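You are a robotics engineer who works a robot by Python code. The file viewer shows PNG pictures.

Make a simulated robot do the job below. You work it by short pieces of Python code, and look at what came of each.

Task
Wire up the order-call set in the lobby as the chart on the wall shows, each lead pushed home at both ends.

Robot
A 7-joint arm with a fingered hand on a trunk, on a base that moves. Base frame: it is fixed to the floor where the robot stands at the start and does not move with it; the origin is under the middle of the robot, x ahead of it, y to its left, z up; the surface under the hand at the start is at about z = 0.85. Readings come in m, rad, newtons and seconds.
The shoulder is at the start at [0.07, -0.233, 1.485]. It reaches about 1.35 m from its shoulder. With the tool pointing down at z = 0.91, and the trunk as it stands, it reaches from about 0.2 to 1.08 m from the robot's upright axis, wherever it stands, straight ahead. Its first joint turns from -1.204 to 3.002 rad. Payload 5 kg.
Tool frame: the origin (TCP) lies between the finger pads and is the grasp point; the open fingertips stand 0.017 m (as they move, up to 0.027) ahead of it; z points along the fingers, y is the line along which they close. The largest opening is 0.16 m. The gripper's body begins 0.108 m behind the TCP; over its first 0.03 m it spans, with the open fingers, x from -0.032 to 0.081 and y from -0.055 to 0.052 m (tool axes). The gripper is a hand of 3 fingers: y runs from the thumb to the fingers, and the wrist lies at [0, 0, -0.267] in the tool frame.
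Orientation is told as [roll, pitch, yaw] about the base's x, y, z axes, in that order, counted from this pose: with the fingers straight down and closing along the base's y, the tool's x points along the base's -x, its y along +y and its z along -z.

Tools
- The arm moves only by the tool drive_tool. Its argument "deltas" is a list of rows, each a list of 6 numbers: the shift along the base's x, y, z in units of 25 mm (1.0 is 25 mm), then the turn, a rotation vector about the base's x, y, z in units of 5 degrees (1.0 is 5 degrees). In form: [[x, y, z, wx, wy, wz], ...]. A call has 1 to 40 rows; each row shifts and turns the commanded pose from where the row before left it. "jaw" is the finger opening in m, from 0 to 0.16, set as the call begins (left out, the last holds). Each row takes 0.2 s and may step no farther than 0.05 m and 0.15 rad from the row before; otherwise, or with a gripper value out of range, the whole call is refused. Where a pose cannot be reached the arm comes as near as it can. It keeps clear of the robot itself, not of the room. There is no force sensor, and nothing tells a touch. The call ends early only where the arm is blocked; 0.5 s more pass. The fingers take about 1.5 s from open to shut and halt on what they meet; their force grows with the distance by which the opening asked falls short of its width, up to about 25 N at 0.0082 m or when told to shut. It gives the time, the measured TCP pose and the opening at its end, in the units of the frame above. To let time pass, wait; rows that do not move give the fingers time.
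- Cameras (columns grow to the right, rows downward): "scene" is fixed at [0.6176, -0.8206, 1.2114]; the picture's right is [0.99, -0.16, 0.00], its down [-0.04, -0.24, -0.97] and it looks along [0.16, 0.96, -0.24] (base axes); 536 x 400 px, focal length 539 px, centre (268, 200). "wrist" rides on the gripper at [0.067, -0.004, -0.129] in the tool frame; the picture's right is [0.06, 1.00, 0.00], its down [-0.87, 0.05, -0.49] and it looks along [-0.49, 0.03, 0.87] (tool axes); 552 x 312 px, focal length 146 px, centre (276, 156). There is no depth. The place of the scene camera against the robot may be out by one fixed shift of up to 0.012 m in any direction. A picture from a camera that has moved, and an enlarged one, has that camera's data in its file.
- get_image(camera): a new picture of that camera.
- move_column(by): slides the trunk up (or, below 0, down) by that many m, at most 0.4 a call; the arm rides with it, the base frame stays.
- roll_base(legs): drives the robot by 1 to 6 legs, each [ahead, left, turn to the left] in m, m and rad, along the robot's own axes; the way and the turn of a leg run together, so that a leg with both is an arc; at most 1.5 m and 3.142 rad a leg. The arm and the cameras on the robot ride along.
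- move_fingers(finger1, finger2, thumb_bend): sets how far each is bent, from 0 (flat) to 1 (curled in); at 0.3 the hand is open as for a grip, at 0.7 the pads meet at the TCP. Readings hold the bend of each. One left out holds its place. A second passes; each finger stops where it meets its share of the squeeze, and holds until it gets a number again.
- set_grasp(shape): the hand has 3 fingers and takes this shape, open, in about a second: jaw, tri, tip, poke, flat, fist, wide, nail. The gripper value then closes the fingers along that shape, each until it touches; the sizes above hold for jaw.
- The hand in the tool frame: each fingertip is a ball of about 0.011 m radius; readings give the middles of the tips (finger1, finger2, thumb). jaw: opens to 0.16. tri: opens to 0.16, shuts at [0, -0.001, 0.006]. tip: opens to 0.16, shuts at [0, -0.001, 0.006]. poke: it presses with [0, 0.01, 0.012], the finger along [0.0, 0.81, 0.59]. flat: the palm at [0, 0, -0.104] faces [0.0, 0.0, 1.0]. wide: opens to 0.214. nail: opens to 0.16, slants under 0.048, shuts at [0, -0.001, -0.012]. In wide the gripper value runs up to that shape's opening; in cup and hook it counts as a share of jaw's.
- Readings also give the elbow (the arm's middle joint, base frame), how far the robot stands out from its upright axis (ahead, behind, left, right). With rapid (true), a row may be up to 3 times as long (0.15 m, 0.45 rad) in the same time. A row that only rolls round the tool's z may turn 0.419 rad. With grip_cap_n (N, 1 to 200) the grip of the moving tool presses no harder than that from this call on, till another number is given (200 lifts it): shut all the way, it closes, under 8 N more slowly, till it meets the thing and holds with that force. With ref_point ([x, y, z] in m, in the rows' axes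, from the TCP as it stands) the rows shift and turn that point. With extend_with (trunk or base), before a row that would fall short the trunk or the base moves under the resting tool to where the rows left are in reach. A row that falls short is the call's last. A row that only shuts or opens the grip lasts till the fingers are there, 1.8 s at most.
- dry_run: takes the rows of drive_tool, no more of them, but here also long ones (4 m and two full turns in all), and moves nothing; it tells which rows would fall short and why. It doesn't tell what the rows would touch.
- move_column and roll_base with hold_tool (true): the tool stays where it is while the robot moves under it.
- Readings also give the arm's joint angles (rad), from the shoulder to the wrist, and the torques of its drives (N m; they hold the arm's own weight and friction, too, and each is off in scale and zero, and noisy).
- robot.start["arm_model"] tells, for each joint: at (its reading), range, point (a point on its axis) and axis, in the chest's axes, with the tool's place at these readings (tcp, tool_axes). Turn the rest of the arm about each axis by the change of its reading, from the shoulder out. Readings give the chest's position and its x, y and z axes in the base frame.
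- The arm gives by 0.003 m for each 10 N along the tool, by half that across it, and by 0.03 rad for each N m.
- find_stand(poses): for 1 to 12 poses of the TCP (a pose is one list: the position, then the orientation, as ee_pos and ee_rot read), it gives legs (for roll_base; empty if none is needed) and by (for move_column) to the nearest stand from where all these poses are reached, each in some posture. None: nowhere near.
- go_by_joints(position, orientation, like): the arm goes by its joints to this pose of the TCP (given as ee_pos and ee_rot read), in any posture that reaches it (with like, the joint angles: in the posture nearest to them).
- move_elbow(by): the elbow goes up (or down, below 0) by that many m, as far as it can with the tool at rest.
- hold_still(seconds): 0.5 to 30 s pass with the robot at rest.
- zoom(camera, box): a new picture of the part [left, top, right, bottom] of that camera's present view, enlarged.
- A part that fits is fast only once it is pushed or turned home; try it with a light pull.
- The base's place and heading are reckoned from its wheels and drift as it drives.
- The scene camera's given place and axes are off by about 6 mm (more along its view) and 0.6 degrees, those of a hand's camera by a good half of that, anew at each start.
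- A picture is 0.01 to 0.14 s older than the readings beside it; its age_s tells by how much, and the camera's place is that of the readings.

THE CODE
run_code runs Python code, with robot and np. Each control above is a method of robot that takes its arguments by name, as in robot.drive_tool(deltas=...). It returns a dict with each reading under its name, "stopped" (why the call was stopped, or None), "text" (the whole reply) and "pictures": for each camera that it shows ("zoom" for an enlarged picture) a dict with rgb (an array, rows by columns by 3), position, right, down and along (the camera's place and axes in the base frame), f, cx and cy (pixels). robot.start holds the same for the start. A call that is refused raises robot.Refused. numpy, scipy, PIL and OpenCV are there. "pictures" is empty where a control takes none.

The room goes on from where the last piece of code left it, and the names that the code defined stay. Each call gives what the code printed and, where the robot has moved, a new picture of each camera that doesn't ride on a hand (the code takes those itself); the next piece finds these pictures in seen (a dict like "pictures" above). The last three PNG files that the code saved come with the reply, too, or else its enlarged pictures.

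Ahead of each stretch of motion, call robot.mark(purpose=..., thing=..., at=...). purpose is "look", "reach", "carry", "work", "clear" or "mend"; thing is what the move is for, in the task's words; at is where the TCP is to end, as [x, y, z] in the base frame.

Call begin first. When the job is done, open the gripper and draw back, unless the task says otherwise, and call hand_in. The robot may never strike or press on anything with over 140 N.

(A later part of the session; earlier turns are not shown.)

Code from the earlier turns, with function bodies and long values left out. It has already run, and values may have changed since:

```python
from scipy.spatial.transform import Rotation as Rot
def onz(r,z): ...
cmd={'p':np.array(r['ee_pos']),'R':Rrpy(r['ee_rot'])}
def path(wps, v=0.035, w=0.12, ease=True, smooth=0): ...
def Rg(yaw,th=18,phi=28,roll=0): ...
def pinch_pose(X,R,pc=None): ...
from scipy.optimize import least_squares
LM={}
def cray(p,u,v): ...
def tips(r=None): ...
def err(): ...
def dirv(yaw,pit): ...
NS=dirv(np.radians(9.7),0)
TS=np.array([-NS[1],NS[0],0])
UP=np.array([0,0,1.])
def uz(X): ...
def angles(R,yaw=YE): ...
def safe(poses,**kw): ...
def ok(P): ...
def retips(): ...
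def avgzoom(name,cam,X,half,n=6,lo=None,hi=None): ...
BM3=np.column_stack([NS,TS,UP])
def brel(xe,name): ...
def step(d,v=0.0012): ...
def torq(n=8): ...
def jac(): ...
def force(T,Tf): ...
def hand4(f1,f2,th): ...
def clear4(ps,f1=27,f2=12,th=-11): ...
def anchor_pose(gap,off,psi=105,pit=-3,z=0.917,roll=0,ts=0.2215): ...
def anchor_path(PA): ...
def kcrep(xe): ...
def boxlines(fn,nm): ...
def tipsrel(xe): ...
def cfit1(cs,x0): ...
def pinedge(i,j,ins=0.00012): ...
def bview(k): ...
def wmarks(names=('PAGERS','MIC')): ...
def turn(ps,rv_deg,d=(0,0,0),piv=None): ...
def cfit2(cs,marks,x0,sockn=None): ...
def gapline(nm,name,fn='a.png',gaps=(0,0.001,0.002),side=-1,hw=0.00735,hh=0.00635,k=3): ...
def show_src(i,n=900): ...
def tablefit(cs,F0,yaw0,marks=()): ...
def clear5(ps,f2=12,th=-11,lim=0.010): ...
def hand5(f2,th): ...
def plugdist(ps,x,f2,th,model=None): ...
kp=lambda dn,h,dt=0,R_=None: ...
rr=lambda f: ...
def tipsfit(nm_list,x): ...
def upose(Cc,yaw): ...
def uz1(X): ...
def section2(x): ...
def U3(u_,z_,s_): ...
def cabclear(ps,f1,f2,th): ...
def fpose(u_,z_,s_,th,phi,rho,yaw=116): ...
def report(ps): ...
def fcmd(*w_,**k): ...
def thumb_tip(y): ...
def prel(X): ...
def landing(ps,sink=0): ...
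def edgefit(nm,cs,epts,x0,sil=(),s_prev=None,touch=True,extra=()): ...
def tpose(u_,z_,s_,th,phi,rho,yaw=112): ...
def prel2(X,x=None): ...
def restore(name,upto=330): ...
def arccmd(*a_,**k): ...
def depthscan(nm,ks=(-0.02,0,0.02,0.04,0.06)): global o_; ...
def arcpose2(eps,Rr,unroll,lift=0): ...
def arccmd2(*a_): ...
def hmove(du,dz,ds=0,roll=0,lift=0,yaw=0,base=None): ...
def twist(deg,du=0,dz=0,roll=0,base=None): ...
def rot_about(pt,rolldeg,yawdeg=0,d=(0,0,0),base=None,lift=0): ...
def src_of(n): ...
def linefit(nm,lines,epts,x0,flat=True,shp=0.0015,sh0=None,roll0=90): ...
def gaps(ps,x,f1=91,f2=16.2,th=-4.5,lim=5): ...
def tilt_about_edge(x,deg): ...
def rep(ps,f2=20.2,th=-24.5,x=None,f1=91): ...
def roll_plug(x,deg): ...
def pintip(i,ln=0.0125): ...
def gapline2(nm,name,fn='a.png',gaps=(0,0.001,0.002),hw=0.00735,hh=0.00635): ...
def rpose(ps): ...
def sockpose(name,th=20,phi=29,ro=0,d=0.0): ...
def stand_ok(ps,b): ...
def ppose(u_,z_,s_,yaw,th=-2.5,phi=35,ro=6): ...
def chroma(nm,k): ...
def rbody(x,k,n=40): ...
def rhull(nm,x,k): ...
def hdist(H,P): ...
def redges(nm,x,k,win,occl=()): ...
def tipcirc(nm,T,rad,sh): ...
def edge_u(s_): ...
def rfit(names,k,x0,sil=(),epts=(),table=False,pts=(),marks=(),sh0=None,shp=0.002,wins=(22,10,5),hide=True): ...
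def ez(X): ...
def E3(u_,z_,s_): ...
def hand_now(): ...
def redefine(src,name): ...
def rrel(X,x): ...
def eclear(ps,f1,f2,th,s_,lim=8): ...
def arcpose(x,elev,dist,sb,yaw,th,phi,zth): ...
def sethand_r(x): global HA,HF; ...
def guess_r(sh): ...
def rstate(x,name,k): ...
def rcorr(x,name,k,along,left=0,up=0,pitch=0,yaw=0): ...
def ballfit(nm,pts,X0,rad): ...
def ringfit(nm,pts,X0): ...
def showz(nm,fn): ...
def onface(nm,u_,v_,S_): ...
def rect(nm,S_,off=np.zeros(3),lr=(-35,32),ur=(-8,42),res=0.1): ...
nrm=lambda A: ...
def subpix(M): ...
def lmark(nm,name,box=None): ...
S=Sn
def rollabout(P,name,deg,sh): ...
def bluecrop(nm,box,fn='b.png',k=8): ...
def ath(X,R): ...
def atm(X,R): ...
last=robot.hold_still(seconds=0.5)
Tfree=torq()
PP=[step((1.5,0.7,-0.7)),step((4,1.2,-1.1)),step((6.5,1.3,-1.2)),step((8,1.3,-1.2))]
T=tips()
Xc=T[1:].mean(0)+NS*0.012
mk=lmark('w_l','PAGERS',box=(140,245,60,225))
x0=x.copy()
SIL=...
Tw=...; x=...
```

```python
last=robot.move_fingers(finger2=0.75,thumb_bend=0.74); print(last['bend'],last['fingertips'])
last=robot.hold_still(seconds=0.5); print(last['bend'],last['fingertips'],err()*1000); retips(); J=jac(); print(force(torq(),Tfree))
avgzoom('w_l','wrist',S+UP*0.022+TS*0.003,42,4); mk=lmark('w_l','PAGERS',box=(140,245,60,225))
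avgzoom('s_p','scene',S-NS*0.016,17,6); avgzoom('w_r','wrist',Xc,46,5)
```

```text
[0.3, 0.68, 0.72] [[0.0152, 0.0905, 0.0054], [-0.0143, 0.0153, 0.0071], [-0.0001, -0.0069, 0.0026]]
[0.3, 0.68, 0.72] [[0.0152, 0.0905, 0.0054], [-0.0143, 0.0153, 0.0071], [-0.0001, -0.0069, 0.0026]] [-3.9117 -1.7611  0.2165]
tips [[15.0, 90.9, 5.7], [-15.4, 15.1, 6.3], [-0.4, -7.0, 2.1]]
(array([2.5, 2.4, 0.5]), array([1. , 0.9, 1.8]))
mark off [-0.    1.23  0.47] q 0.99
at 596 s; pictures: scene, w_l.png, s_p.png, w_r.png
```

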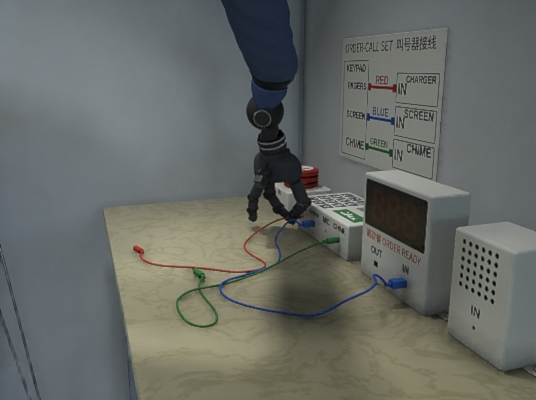

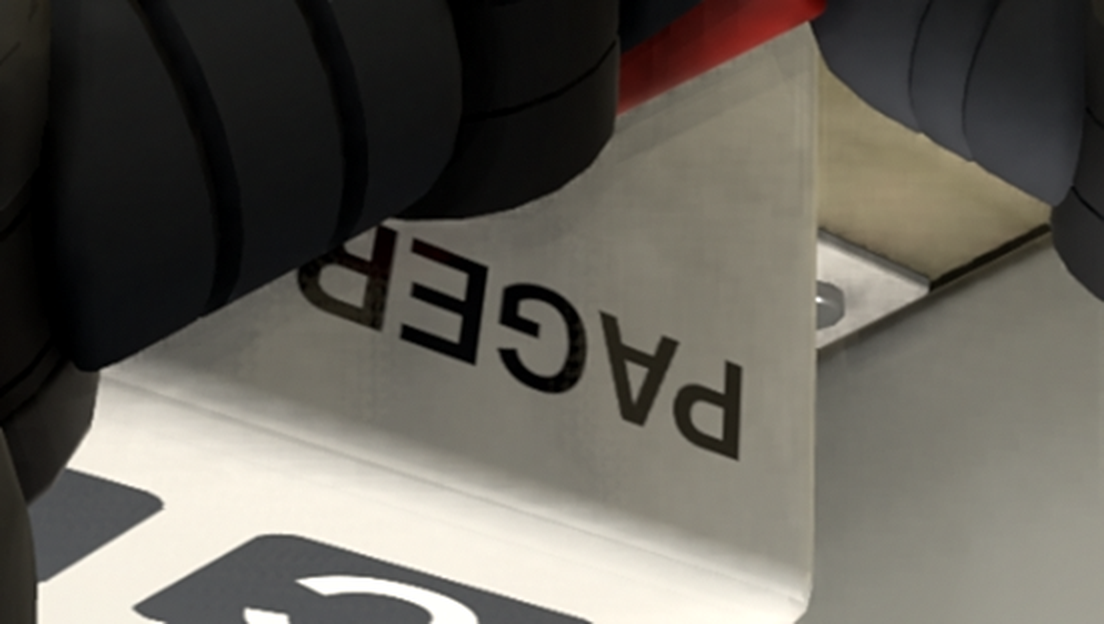

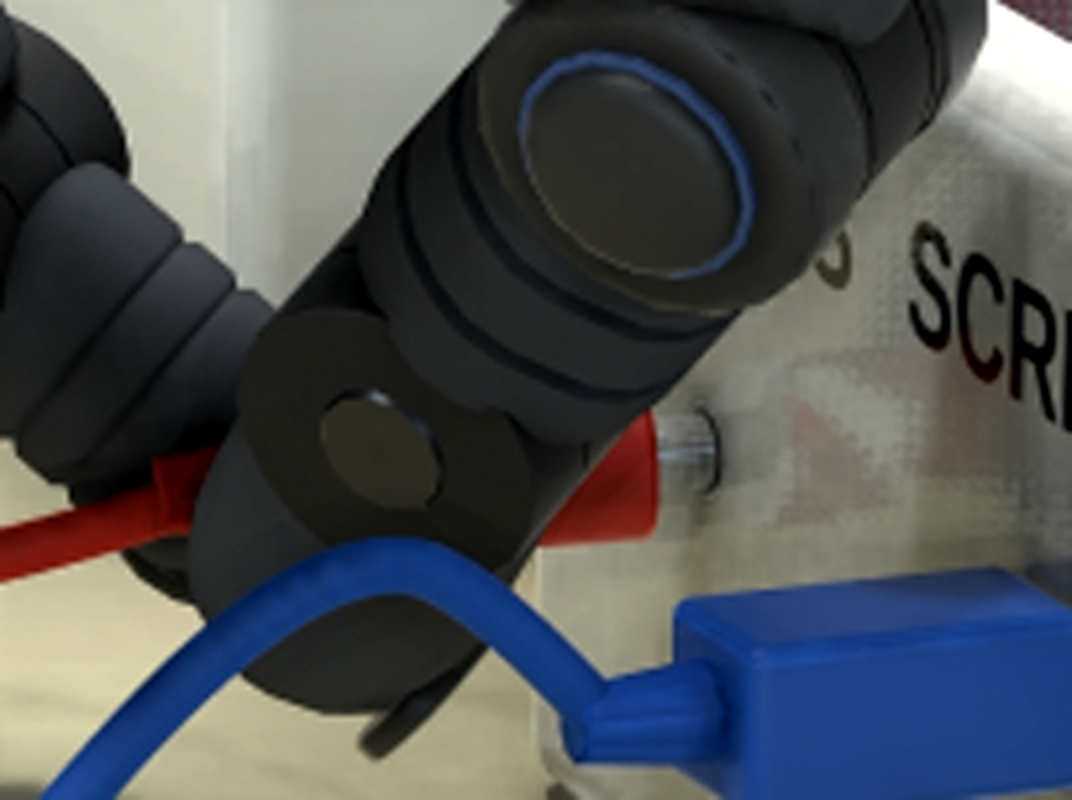

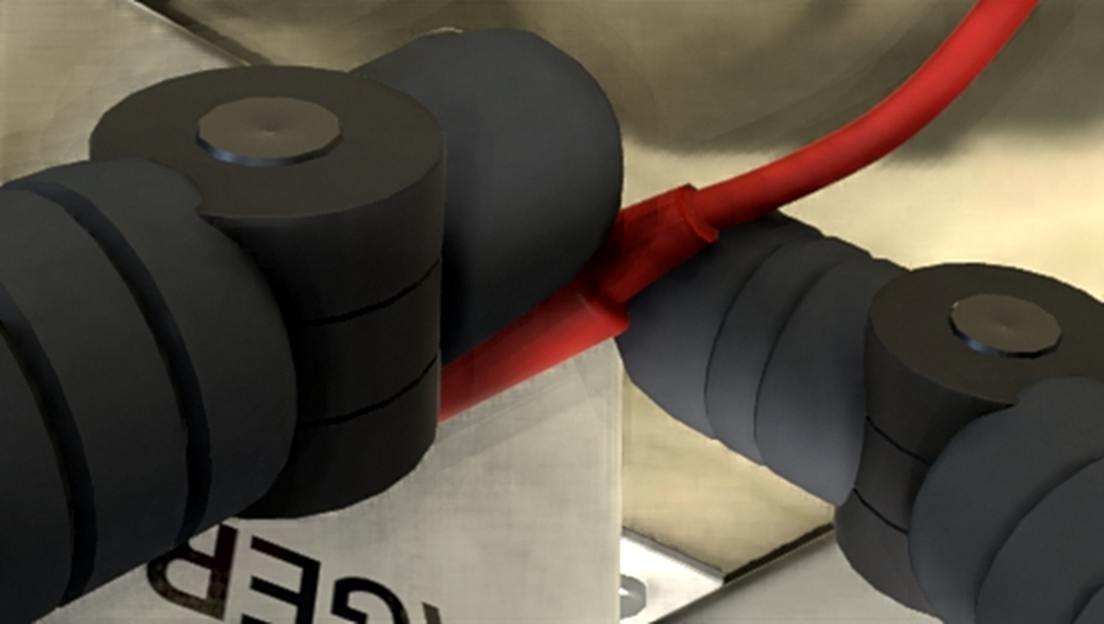

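```python
x0=x.copy(); x0[3]=np.radians(0)
SIL=[('w_r',2,623,175),('w_r',2,607,108),('w_r',2,557,50),('w_r',2,592,262),('w_r',1,620,345),('w_r',1,634,380),('s_p',2,189,555),('s_p',2,243,680),('s_p',2,340,714)]
x,Tw,tj=rfit(['w_r','s_p'],'r',x0,table=False,wins=(20,10,5),shp=0.003,marks=[mk]*4,sil=SIL,pts=[('w_r',-0.0353,700,213),('s_p',-0.0353,160,495)])
rstate(x,'PAGERS','r'); print(((Tw-S)@BM3*1000).round(1), ((x[:3]-dirv(x[3],x[4])*0.030-S)@BM3*1000).round(1))
p,R=hand_now()
for yw in (0,-6,-12):
    Rn=Rot.from_rotvec(UP*np.radians(yw)).as_matrix()@R
    print(yw,angles(Rn,9.7).round(1),clear4((S-NS*0.029-Rn@np.array([-0.0075,0.011,0.0045]),Rn),90,22,0))
```

```text
n {'w_r': 31, 's_p': 42} rms 0.90 yaw/pitch [0.1 2.1] shift [-1.4 -2.6  0.9] tips [[-15.4, 15.4, 6.2], [-0.3, -6.7, 2.6]]
f2 ez [397.4  35.4 457.5] left/up/behind [10.9  1.8 30.6] gap -5.5
th ez [398.7  32.9 430.6] left/up/behind [-15.4  -0.9  24.9] gap -2.2
front [425.8  34.7 441.8] s16 [410.1  34.1 444.4]
tip rel [ 5.6   0.71 -0.63] front [-3.76  2.28 -0.97] yaw err -9.6 pitch 2.1
[[-32.2  18.1  -0.3]
 [-30.8  -8.8  -2.8]] [-33.3   7.3  -2.1]
0 [16.7 39.7 14.1] {'keypad:thK2': 2.2, 'keypad:th2': 3.3, 'keypad:th3': 2.1, 'top': (14.7, 'f1N')}
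-6 [18.1 33.6 12.3] {'keypad:thK2': 4.3, 'keypad:th3': 7.9, 'top': (14.7, 'f1N')}
-12 [19.3 27.4 10.3] {'top': (14.7, 'f1N')}
at 596 s; pictures: a.png, b.png
```

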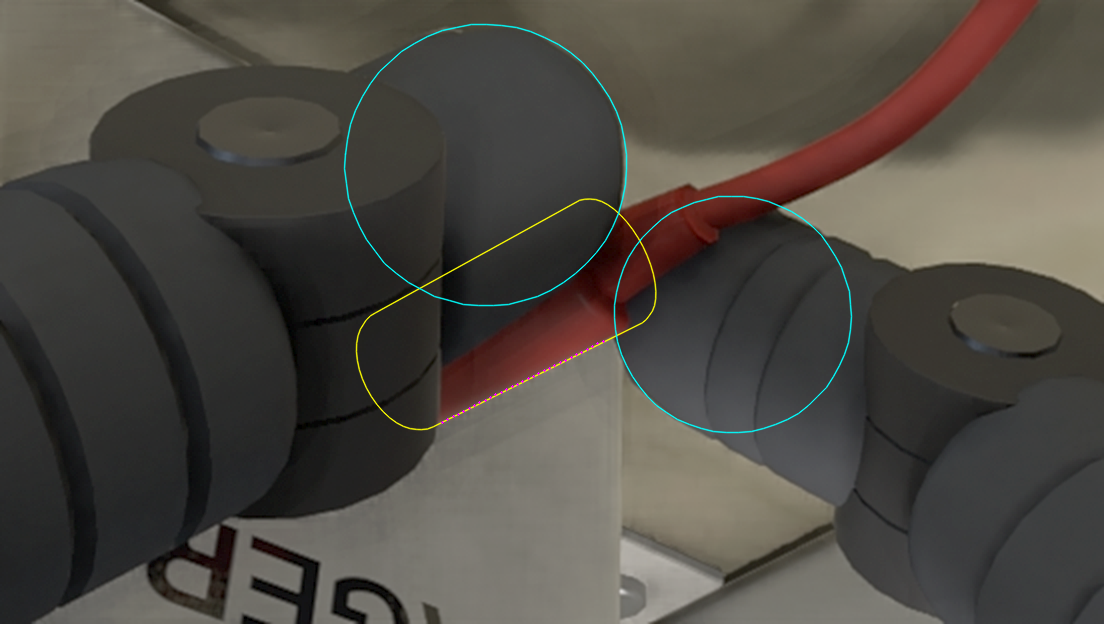

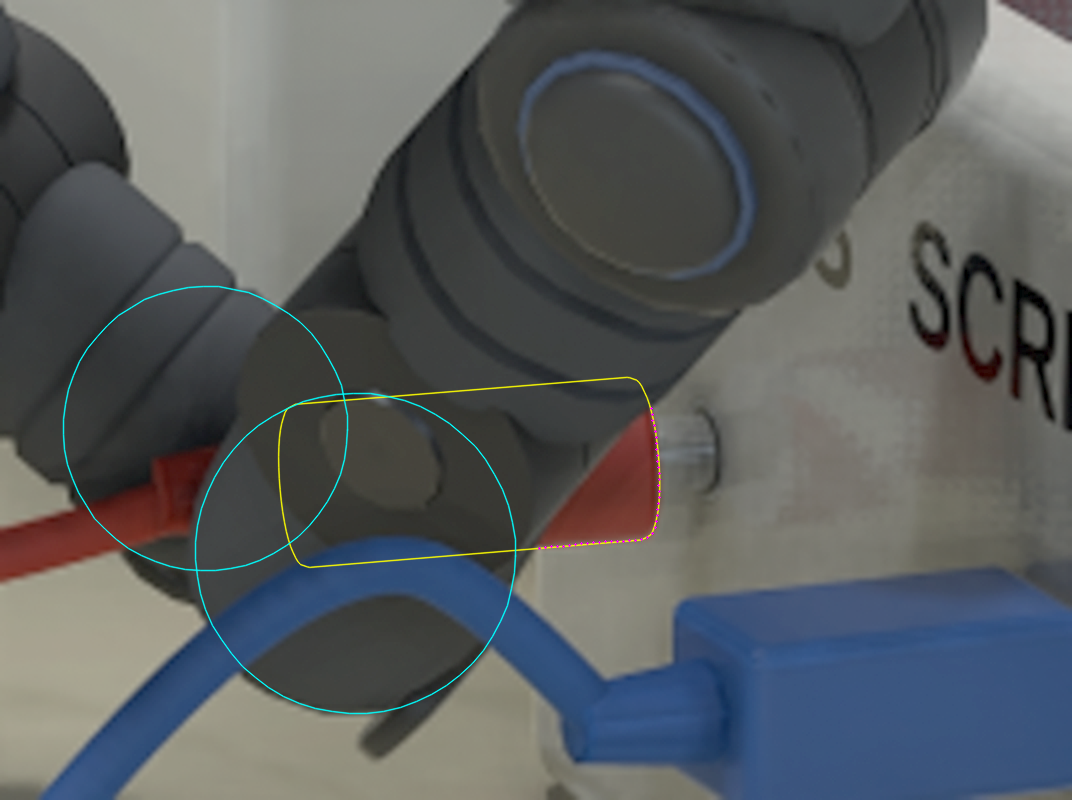

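```python
def turnstep(d,yawdeg,pt):
    X=cmd['p']+cmd['R']@pt+BM3@np.array(d)/1000; Rn=Rot.from_rotvec(UP*np.radians(yawdeg)).as_matrix()@cmd['R']; return (X-Rn@pt,Rn)
P=turnstep((0,-7.5,1.2),-6,np.array([-0.0075,0.004,0.0045]))
safe(path([P],v=0.002,w=0.03)); print(last['bend'],last['fingertips']); retips(); J=jac(); print(force(torq(),Tfree))
def look_r(x0,name='PAGERS',k='r',box=(140,245,60,225),**kw):
    S_=LM[name]; T=tips(); Xc=T[1:].mean(0)+NS*0.012
    avgzoom('w_l','wrist',S_+UP*0.022+TS*0.003,42,4); mk=lmark('w_l',name,box=box)
    avgzoom('s_p','scene',S_-NS*0.016,17,6); avgzoom('w_r','wrist',Xc,46,5)
    x,Tw,tj=rfit(['w_r','s_p'],k,x0,table=False,wins=(30,15,8,5),shp=0.003,marks=[mk]*4,**kw)
    rstate(x,name,k); print(((Tw-S_)@BM3*1000).round(1)); return x
x0=x.copy(); x0[:3]=S-NS*0.004; x0[3]=np.radians(9); x0[4]=0.0
x=look_r(x0)
```

```text
err mm [-4.4  0.9 -0.2] deg [-0.22 -0.11  0.74]
[0.3, 0.67, 0.73] [[0.0152, 0.0905, 0.0054], [-0.0148, 0.0171, 0.0074], [-0.0005, -0.0052, 0.0031]]
tips [[15.1, 90.7, 5.6], [-15.3, 16.9, 6.2], [-0.4, -5.2, 1.0]]
(array([ 3.3, -2.7,  1.3]), array([1.1, 0.9, 1.8]))
mark off [-0.    0.37  1.6 ] q 1.00
n {'w_r': 33, 's_p': 54} rms 0.37 yaw/pitch [7.9 1.1] shift [-1.7 -1.8 -0.2] tips [[-15.3, 16.9, 6.2], [-0.4, -5.2, 1.0]]
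f2 ez [396.5  37.  452.2] left/up/behind [10.9  2.5 29.9] gap -5.3
th ez [394.8  36.  425.1] left/up/behind [-16.2   1.5  30.6] gap -1.3
front [426.   35.1 440.4] s16 [410.   34.8 440.8]
tip rel [ 5.96  0.6  -0.37] front [-3.53  0.9  -0.56] yaw err -1.8 pitch 1.1
[[-33.1  12.8   1.3]
 [-34.6 -14.3   0.3]]
at 597 s; pictures: scene, w_r.png, a.png, b.png
```

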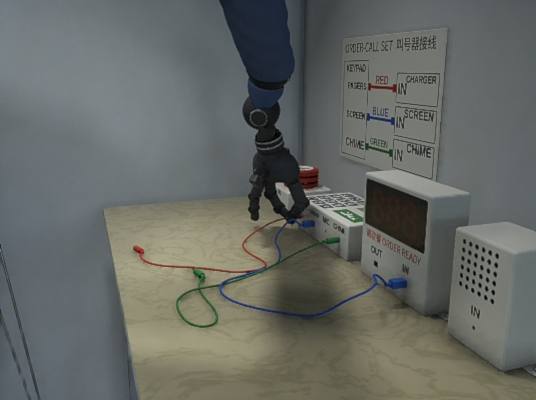

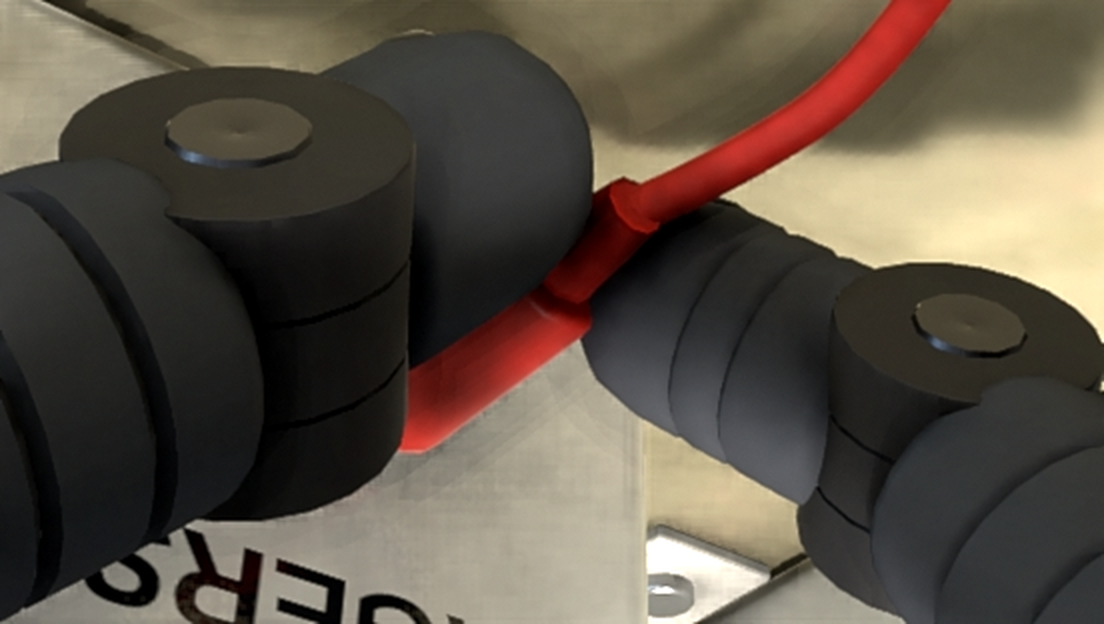

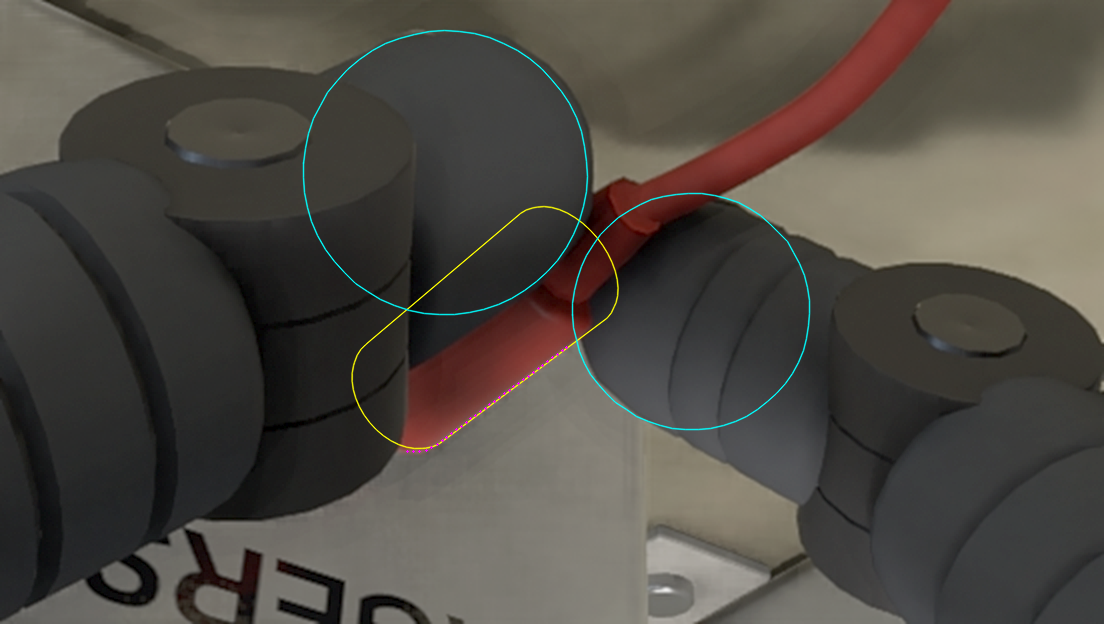

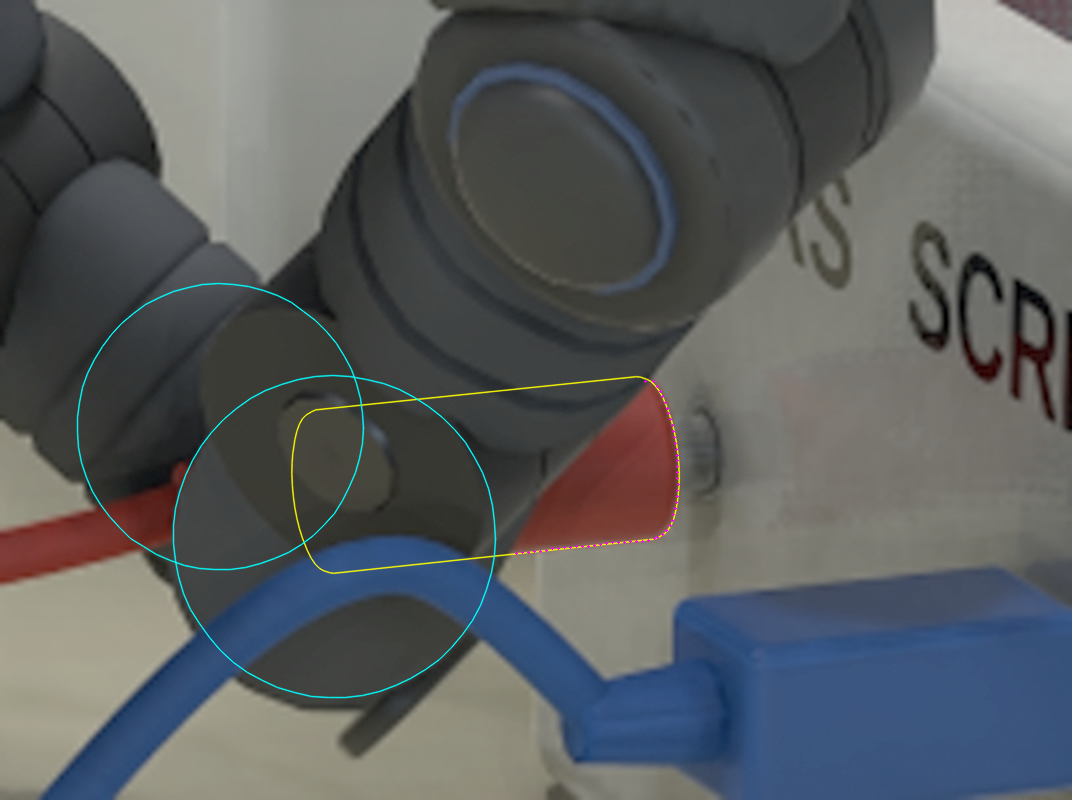

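```python
PP=[step((3,-1.2,0)),step((6,-2.2,0)),step((8,-2.8,0))]
safe(PP); print(last['bend'],last['fingertips']); retips(); J=jac(); print(force(torq(),Tfree))
x0=x.copy(); x0[:3]=S-NS*0.002; x0[3]=np.radians(9)
x=look_r(x0)
```

```text
err mm [-6.   1.   0.3] deg [-0.22  0.05  0.95]
[0.3, 0.66, 0.73] [[0.0152, 0.0905, 0.0054], [-0.0148, 0.0176, 0.0069], [-0.0001, -0.0026, 0.002]]
tips [[15.2, 90.6, 5.5], [-15.2, 17.8, 6.2], [-0.3, -3.2, 1.0]]
(array([ 9.8, -1.7,  1.5]), array([1.1, 0.9, 1.8]))
mark off [0.   0.72 0.77] q 0.99
n {'w_r': 33, 's_p': 48} rms 0.42 yaw/pitch [10.   1.6] shift [ 1.8  0.7 -2.3] tips [[-15.2, 17.8, 6.2], [-0.3, -3.2, 1.0]]
f2 ez [405.6  33.6 453.4] left/up/behind [13.7 -0.9 25. ] gap -2.8
th ez [403.4  32.6 427.2] left/up/behind [-12.5  -1.9  27.2] gap -5.0
front [430.5  35.2 439.9] s16 [414.5  34.8 439.8]
tip rel [10.5   0.44 -0.2 ] front [ 1.01  0.4  -0.46] yaw err 0.3 pitch 1.6
[[-24.1  14.   -2.1]
 [-26.1 -12.2  -3.1]]
at 598 s; pictures: scene, w_r.png, a.png, b.png
```

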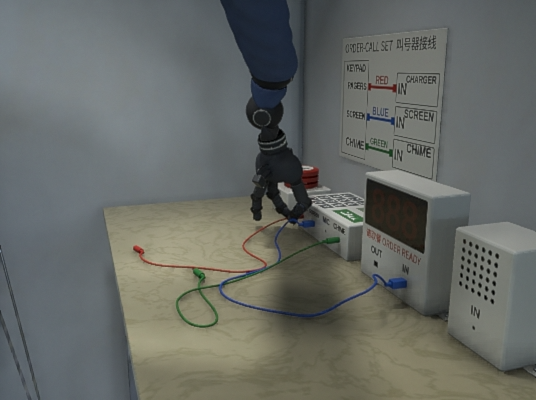

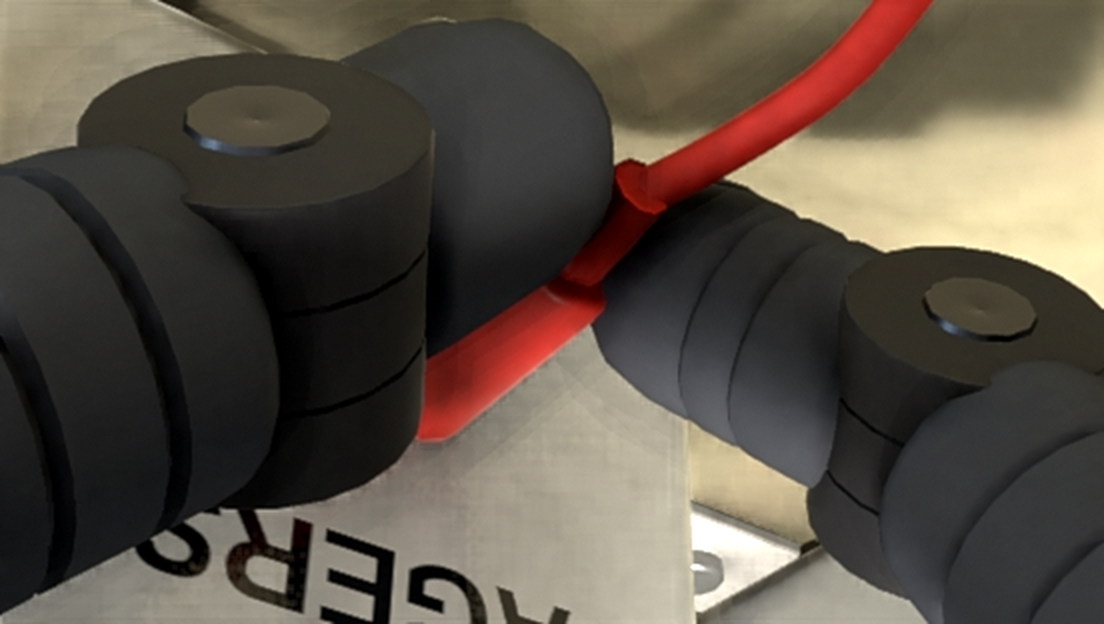

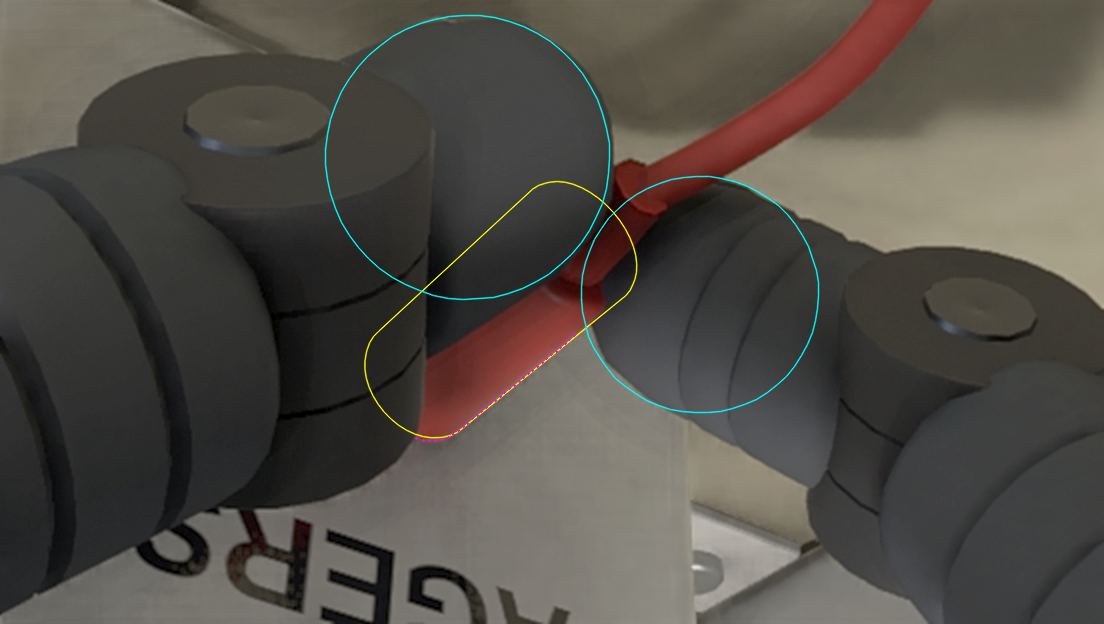

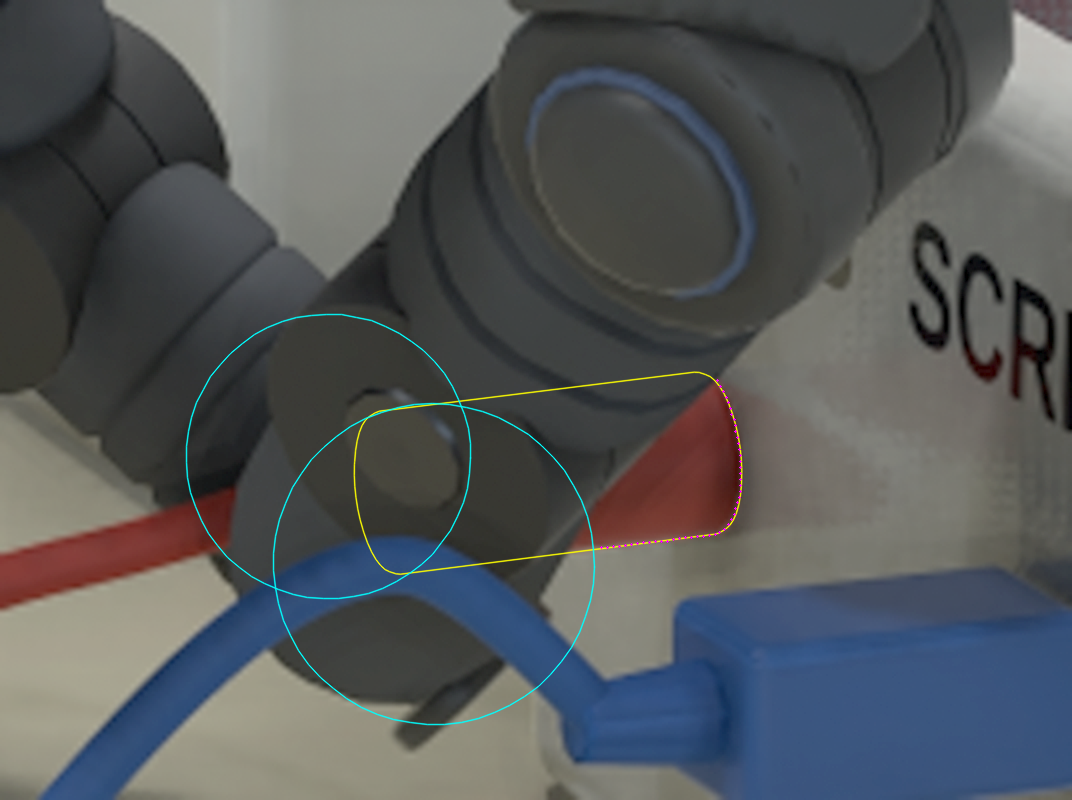

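```python
safe([step((2.5,-0.5,0))]); J=jac(); print(last['fingertips'],force(torq(),Tfree))
avgzoom('sg1','scene',S-NS*0.004,10,6)
robot.mark(purpose='work',thing='red plug in keypad PAGERS (light pull)',at=[float(v) for v in step((-15,3,0))[0]])
safe([step((-4,1,0)),step((-9,2,0)),step((-13,2.8,0)),step((-15,3,0))]); J=jac(); print(last['fingertips'],force(torq(),Tfree))
avgzoom('sg2','scene',S-NS*0.004,10,6)
```

```text
err mm [-7.8 -0.5  0.7] deg [-0.1  -0.    0.63]
[[0.0152, 0.0905, 0.0054], [-0.0149, 0.0194, 0.0062], [-0.0001, -0.0034, 0.0013]] (array([12.3, -2.6,  0.4]), array([1.1, 0.9, 1.8]))
err mm [1.9 1.4 0.3] deg [-0.15 -0.35  0.12]
[[0.0152, 0.0905, 0.0054], [-0.0159, 0.0143, 0.0067], [-0.0001, -0.0043, 0.0024]] (array([-8.3, -3.4,  0.9]), array([1.1, 0.9, 1.8]))
at 600 s; pictures: scene, sg1.png, sg2.png
```

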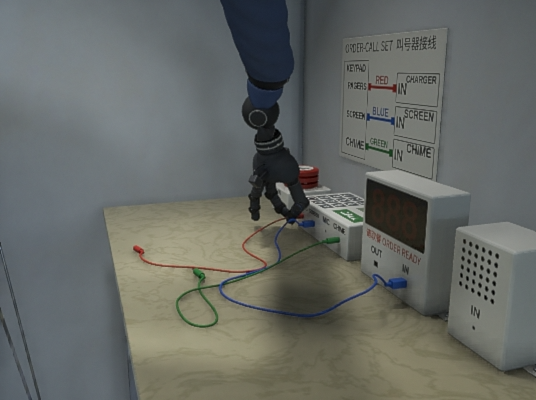

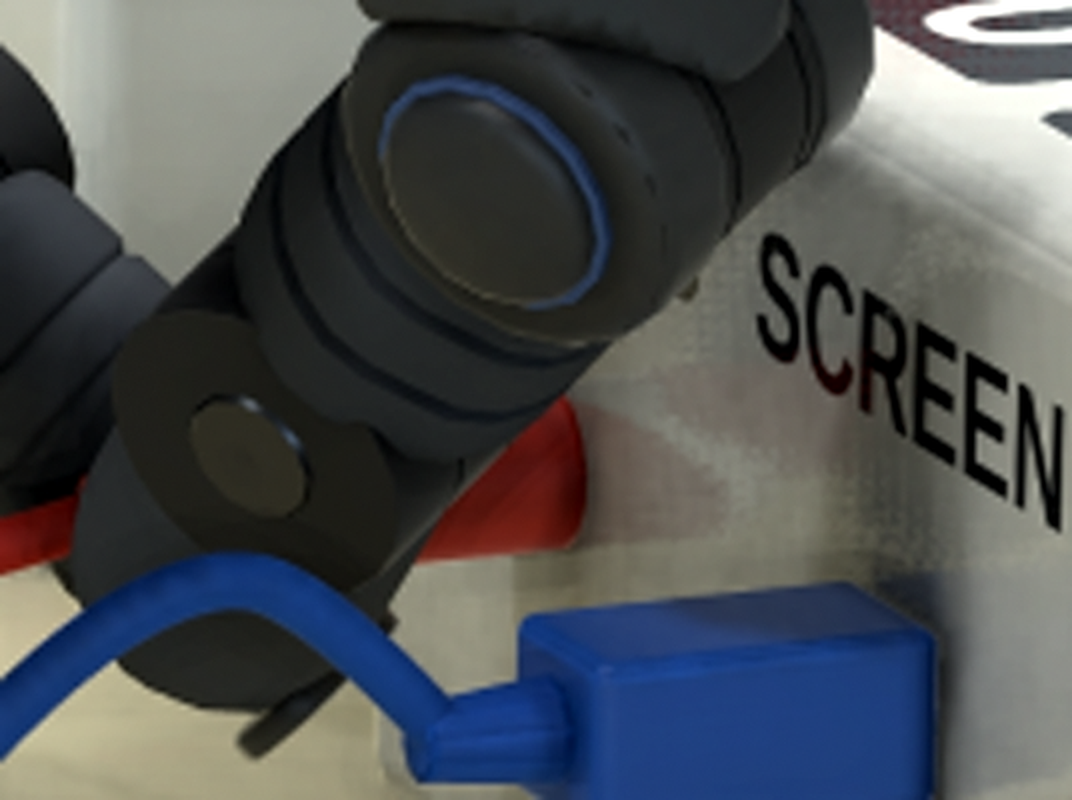

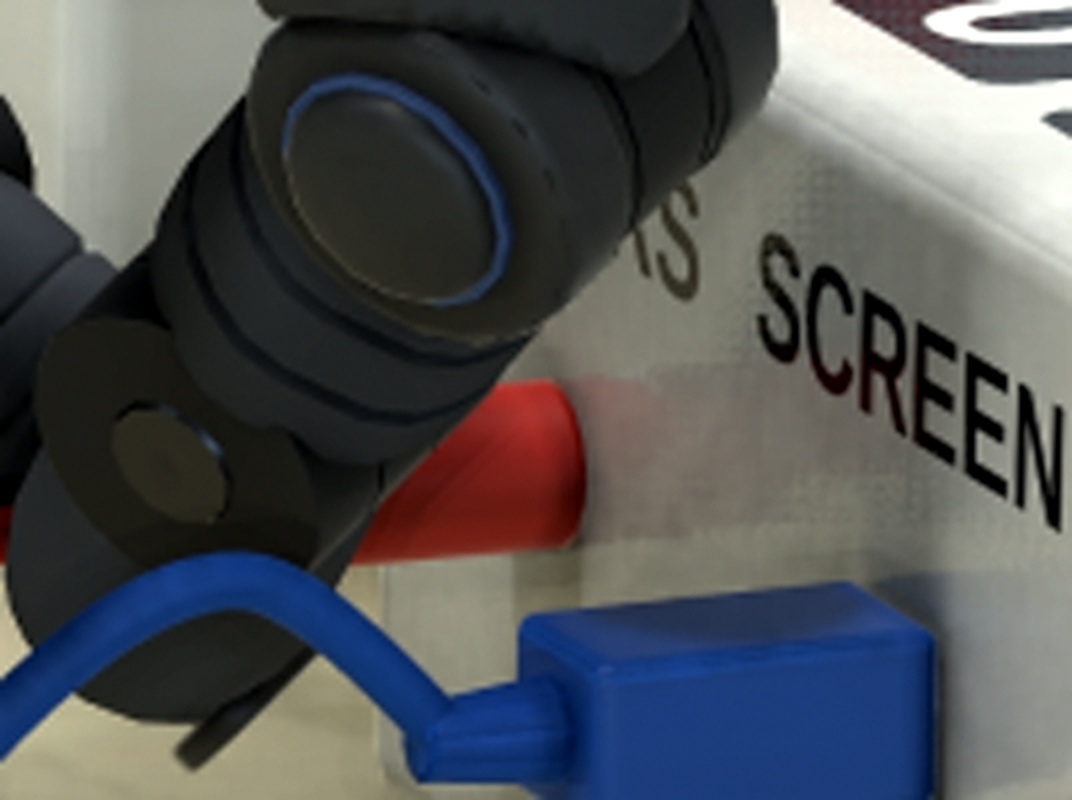

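```python
avgzoom('s_r1','scene',np.array([0.53,0.25,0.856]),22,4); avgzoom('s_w','scene',np.array([0.67,0.15,0.856]),110,3)
```

```text
at 600 s; pictures: s_r1.png, s_w.png
```

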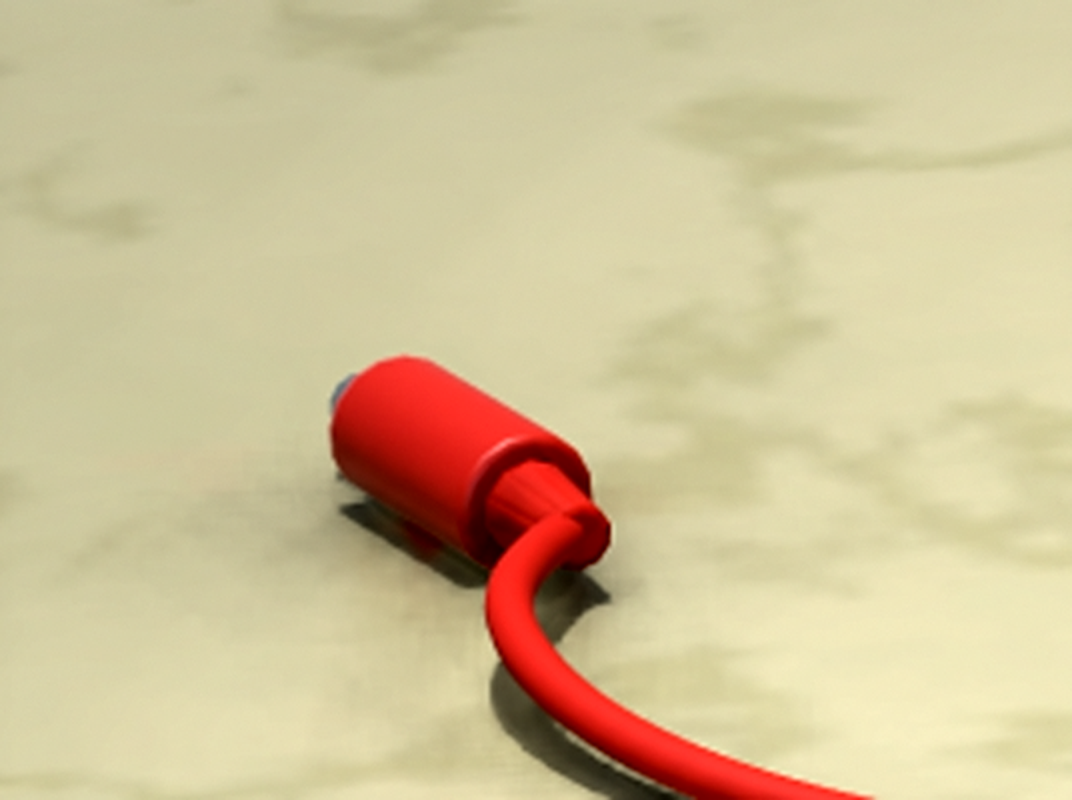

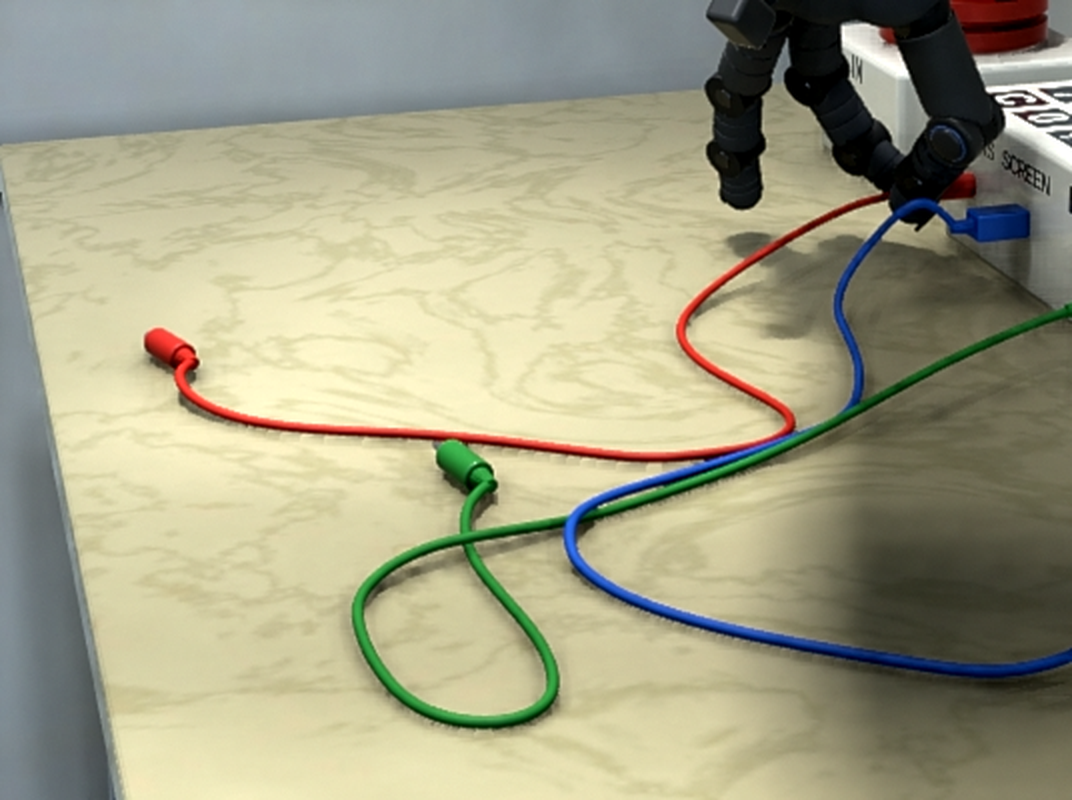

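```python
def sfit(nm,k,x0,wins=(40,20,10,5)):
    x0=x0.copy()
    for win in wins:
        E=redges(nm,x0,k,win,())
        def res(v):
            xx=x0.copy(); xx[:2]=v[:2]; xx[3]=v[2]; return hdist(rhull(nm,xx,k),E)/2.5
        so=least_squares(res,[x0[0],x0[1],x0[3]],x_scale=[1e-3,1e-3,0.02],loss='soft_l1'); x0[:2]=so.x[:2]; x0[3]=so.x[2]
    print(len(E),'rms %.2f'%np.sqrt(np.mean(so.fun**2)),x0[:3].round(4),np.degrees(x0[3]).round(1),ez(x0[:3])); return x0
F0=onz(cray('s_r1',392,425),0.8559)
x1=sfit('s_r1','r',np.r_[F0[:2],0.8559,np.radians(130),0,0,0,0,0])
cab=[(190,362),(180,385),(215,412),(300,427),(450,438),(640,456),(750,450),(793,420),(740,385),(683,330)]
C=np.array([onz(cray('s_w',*q),0.852) for q in cab]); print(C[:,:2].round(3).tolist(), [ez(c)[[0,2]].tolist() for c in C])
print(np.linalg.norm(np.diff(C,axis=0),axis=1).sum())
```

```text
90 rms 0.45 [0.5159 0.2608 0.8559] 119.0 [ 47.7   6.1 421.5]
[[0.531, 0.243], [0.529, 0.214], [0.545, 0.18], [0.578, 0.157], [0.636, 0.136], [0.707, 0.105], [0.749, 0.104], [0.77, 0.133], [0.755, 0.177], [0.74, 0.25]] [[59.3, 401.0], [52.2, 373.5], [61.8, 336.8], [91.2, 309.0], [144.3, 278.1], [208.6, 235.9], [250.1, 228.3], [276.2, 253.6], [268.9, 298.9], [267.1, 373.9]]
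0.44530850469176697
at 600 s; pictures: none, as the robot has not moved
```

```python
PC=np.array([-0.0076,0.0005,0.0046]); e=np.array([0.0,-0.0008,0.0010])
a1=dirv(x1[3],0); X1=x1[:3]-a1*0.0205; u0,_,s0=uz(X1); print(u0,s0)
p0=cmd['p'].copy(); Rs=cmd['R'].copy()
W=[(p0+UP*0.018-NS*0.003,Rs),(p0+UP*0.05-NS*0.03,Rs),pinch_pose([0.68,0.31,0.94],Rg(62,8,35,9)),ppose(u0+12,62,s0+4,113),ppose(u0,34,s0,119)]
PP=path(W,v=0.026,w=0.12,smooth=0.8); print(len(PP),ok(PP),[clear4(q,90,22,-21)['top'][0] for q in PP])
robot.mark(purpose='clear',thing='red plug in keypad PAGERS',at=[float(v) for v in W[1][0]])
last=robot.move_fingers(finger2=0.63,thumb_bend=0.675); print(last['fingertips'])
robot.mark(purpose='reach',thing='red lead, second plug',at=[float(v) for v in ppose(u0,15,s0,119)[0]])
safe(PP); print(last['joint angles'])
last=robot.move_fingers(finger2=0.70,thumb_bend=0.717); print(last['fingertips']); retips()
avgzoom('w_r','wrist',X1,60,4); avgzoom('s_r2','scene',X1+UP*0.012,36,4)
```

```text
51.4 402.2
22 OK [22.9, 37.5, 55.8, 64.5, 65.7, 66.7, 68.0, 69.5, 70.0, 70.5, 71.0, 70.1, 67.4, 63.9, 60.4, 56.8, 53.1, 49.4, 45.6, 35.0, 22.3, 14.6]
[[0.0152, 0.0905, 0.0054], [-0.0145, 0.025, 0.0063], [0.0005, -0.019, 0.0053]]
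err mm [ 0.9  1.  -0.5] deg [0.41 0.09 0.29]
[1.548, 0.108, -2.142, 2.08, -1.127, -0.199, -0.778]
[[0.0152, 0.0905, 0.0054], [-0.0141, 0.0113, 0.0065], [-0.0004, -0.0101, 0.0036]]
tips [[15.8, 90.6, 5.5], [-14.6, 10.7, 5.9], [0.3, -10.3, 2.9]]
at 607 s; pictures: scene, w_r.png, s_r2.png
```

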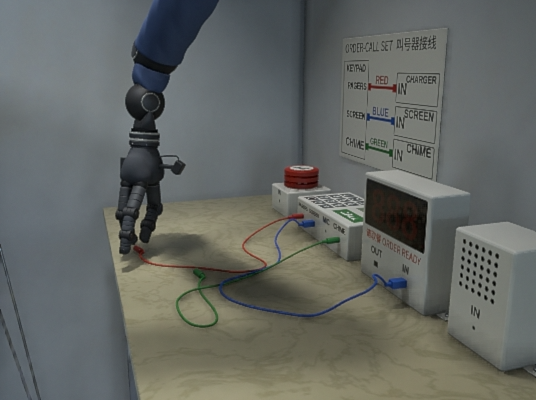

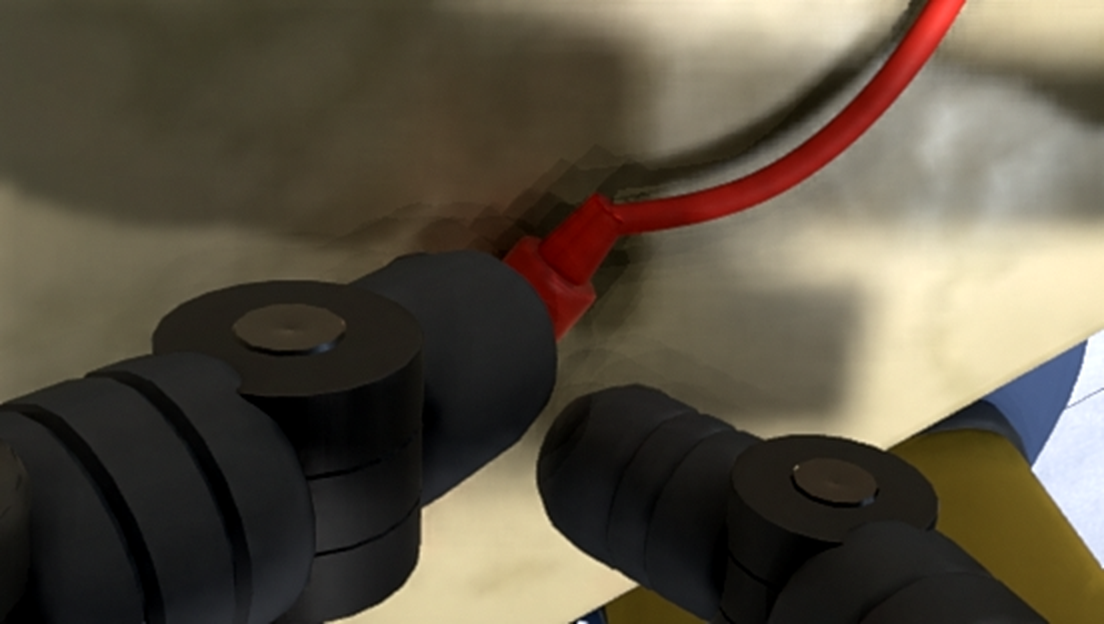

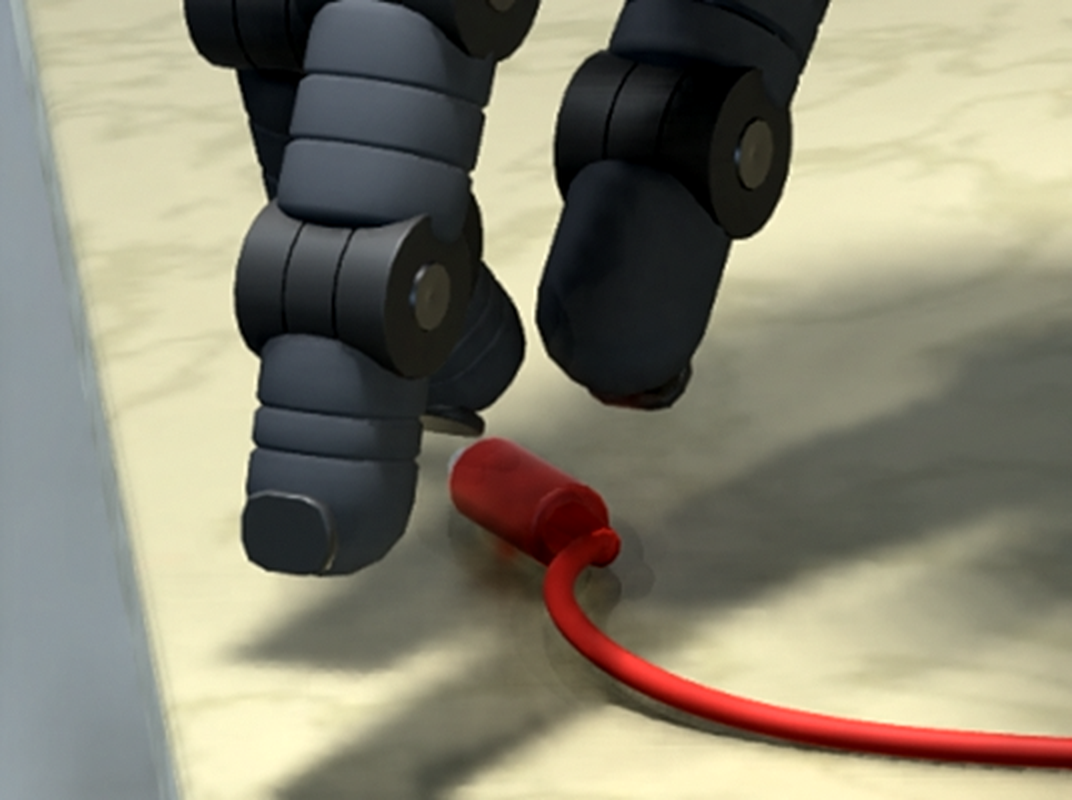

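```python
SIL=[('w_r',2,557,360),('w_r',2,540,300),('w_r',2,490,258),('w_r',2,535,425),('w_r',1,537,468),('w_r',1,555,415),('w_r',1,552,512),('s_r2',2,537,312),('s_r2',2,560,370),('s_r2',2,612,398),('s_r2',1,525,340),('s_r2',1,510,388),('s_r2',1,508,290)]
x0=x1.copy(); x0[6:9]=[-0.001,-0.0015,0.0005]
x,Tw,tj=rfit(['w_r','s_r2'],'r',x0,table=True,wins=(30,15,8,5),shp=0.003,sil=SIL,epts=[('w_r',1100,331),('w_r',900,440),('w_r',580,619),('s_r2',40,20),('s_r2',105,350),('s_r2',185,790)],pts=[('w_r',-0.0353,612,213),('s_r2',-0.0353,603,548)])
p,R=hand_now(); print('off',(p+x[6:9]-cmd['p'])*1000, np.degrees(Rot.from_matrix(R@cmd['R'].T).as_rotvec()))
```

```text
n {'w_r': 20, 's_r2': 58} rms 0.93 yaw/pitch [119.2   0.7] shift [-1.1  0.2 -0.3] tips [[-15.4, 11.2, 6.1], [-0.8, -9.5, 4.2]]
f2 ez [ 42.1  33.5 399.1] left/up/behind [12.5 27.4 18.5] gap 13.7
th ez [ 66.1  32.8 407.7] left/up/behind [-12.9  26.7  18.4] gap 12.0
front [ 47.8   6.3 421. ] s16 [ 53.1   6.1 406. ]
off [0.1472 0.4779 0.6487] [0.4115 0.0924 0.2925]
at 607 s; pictures: a.png, b.png
```

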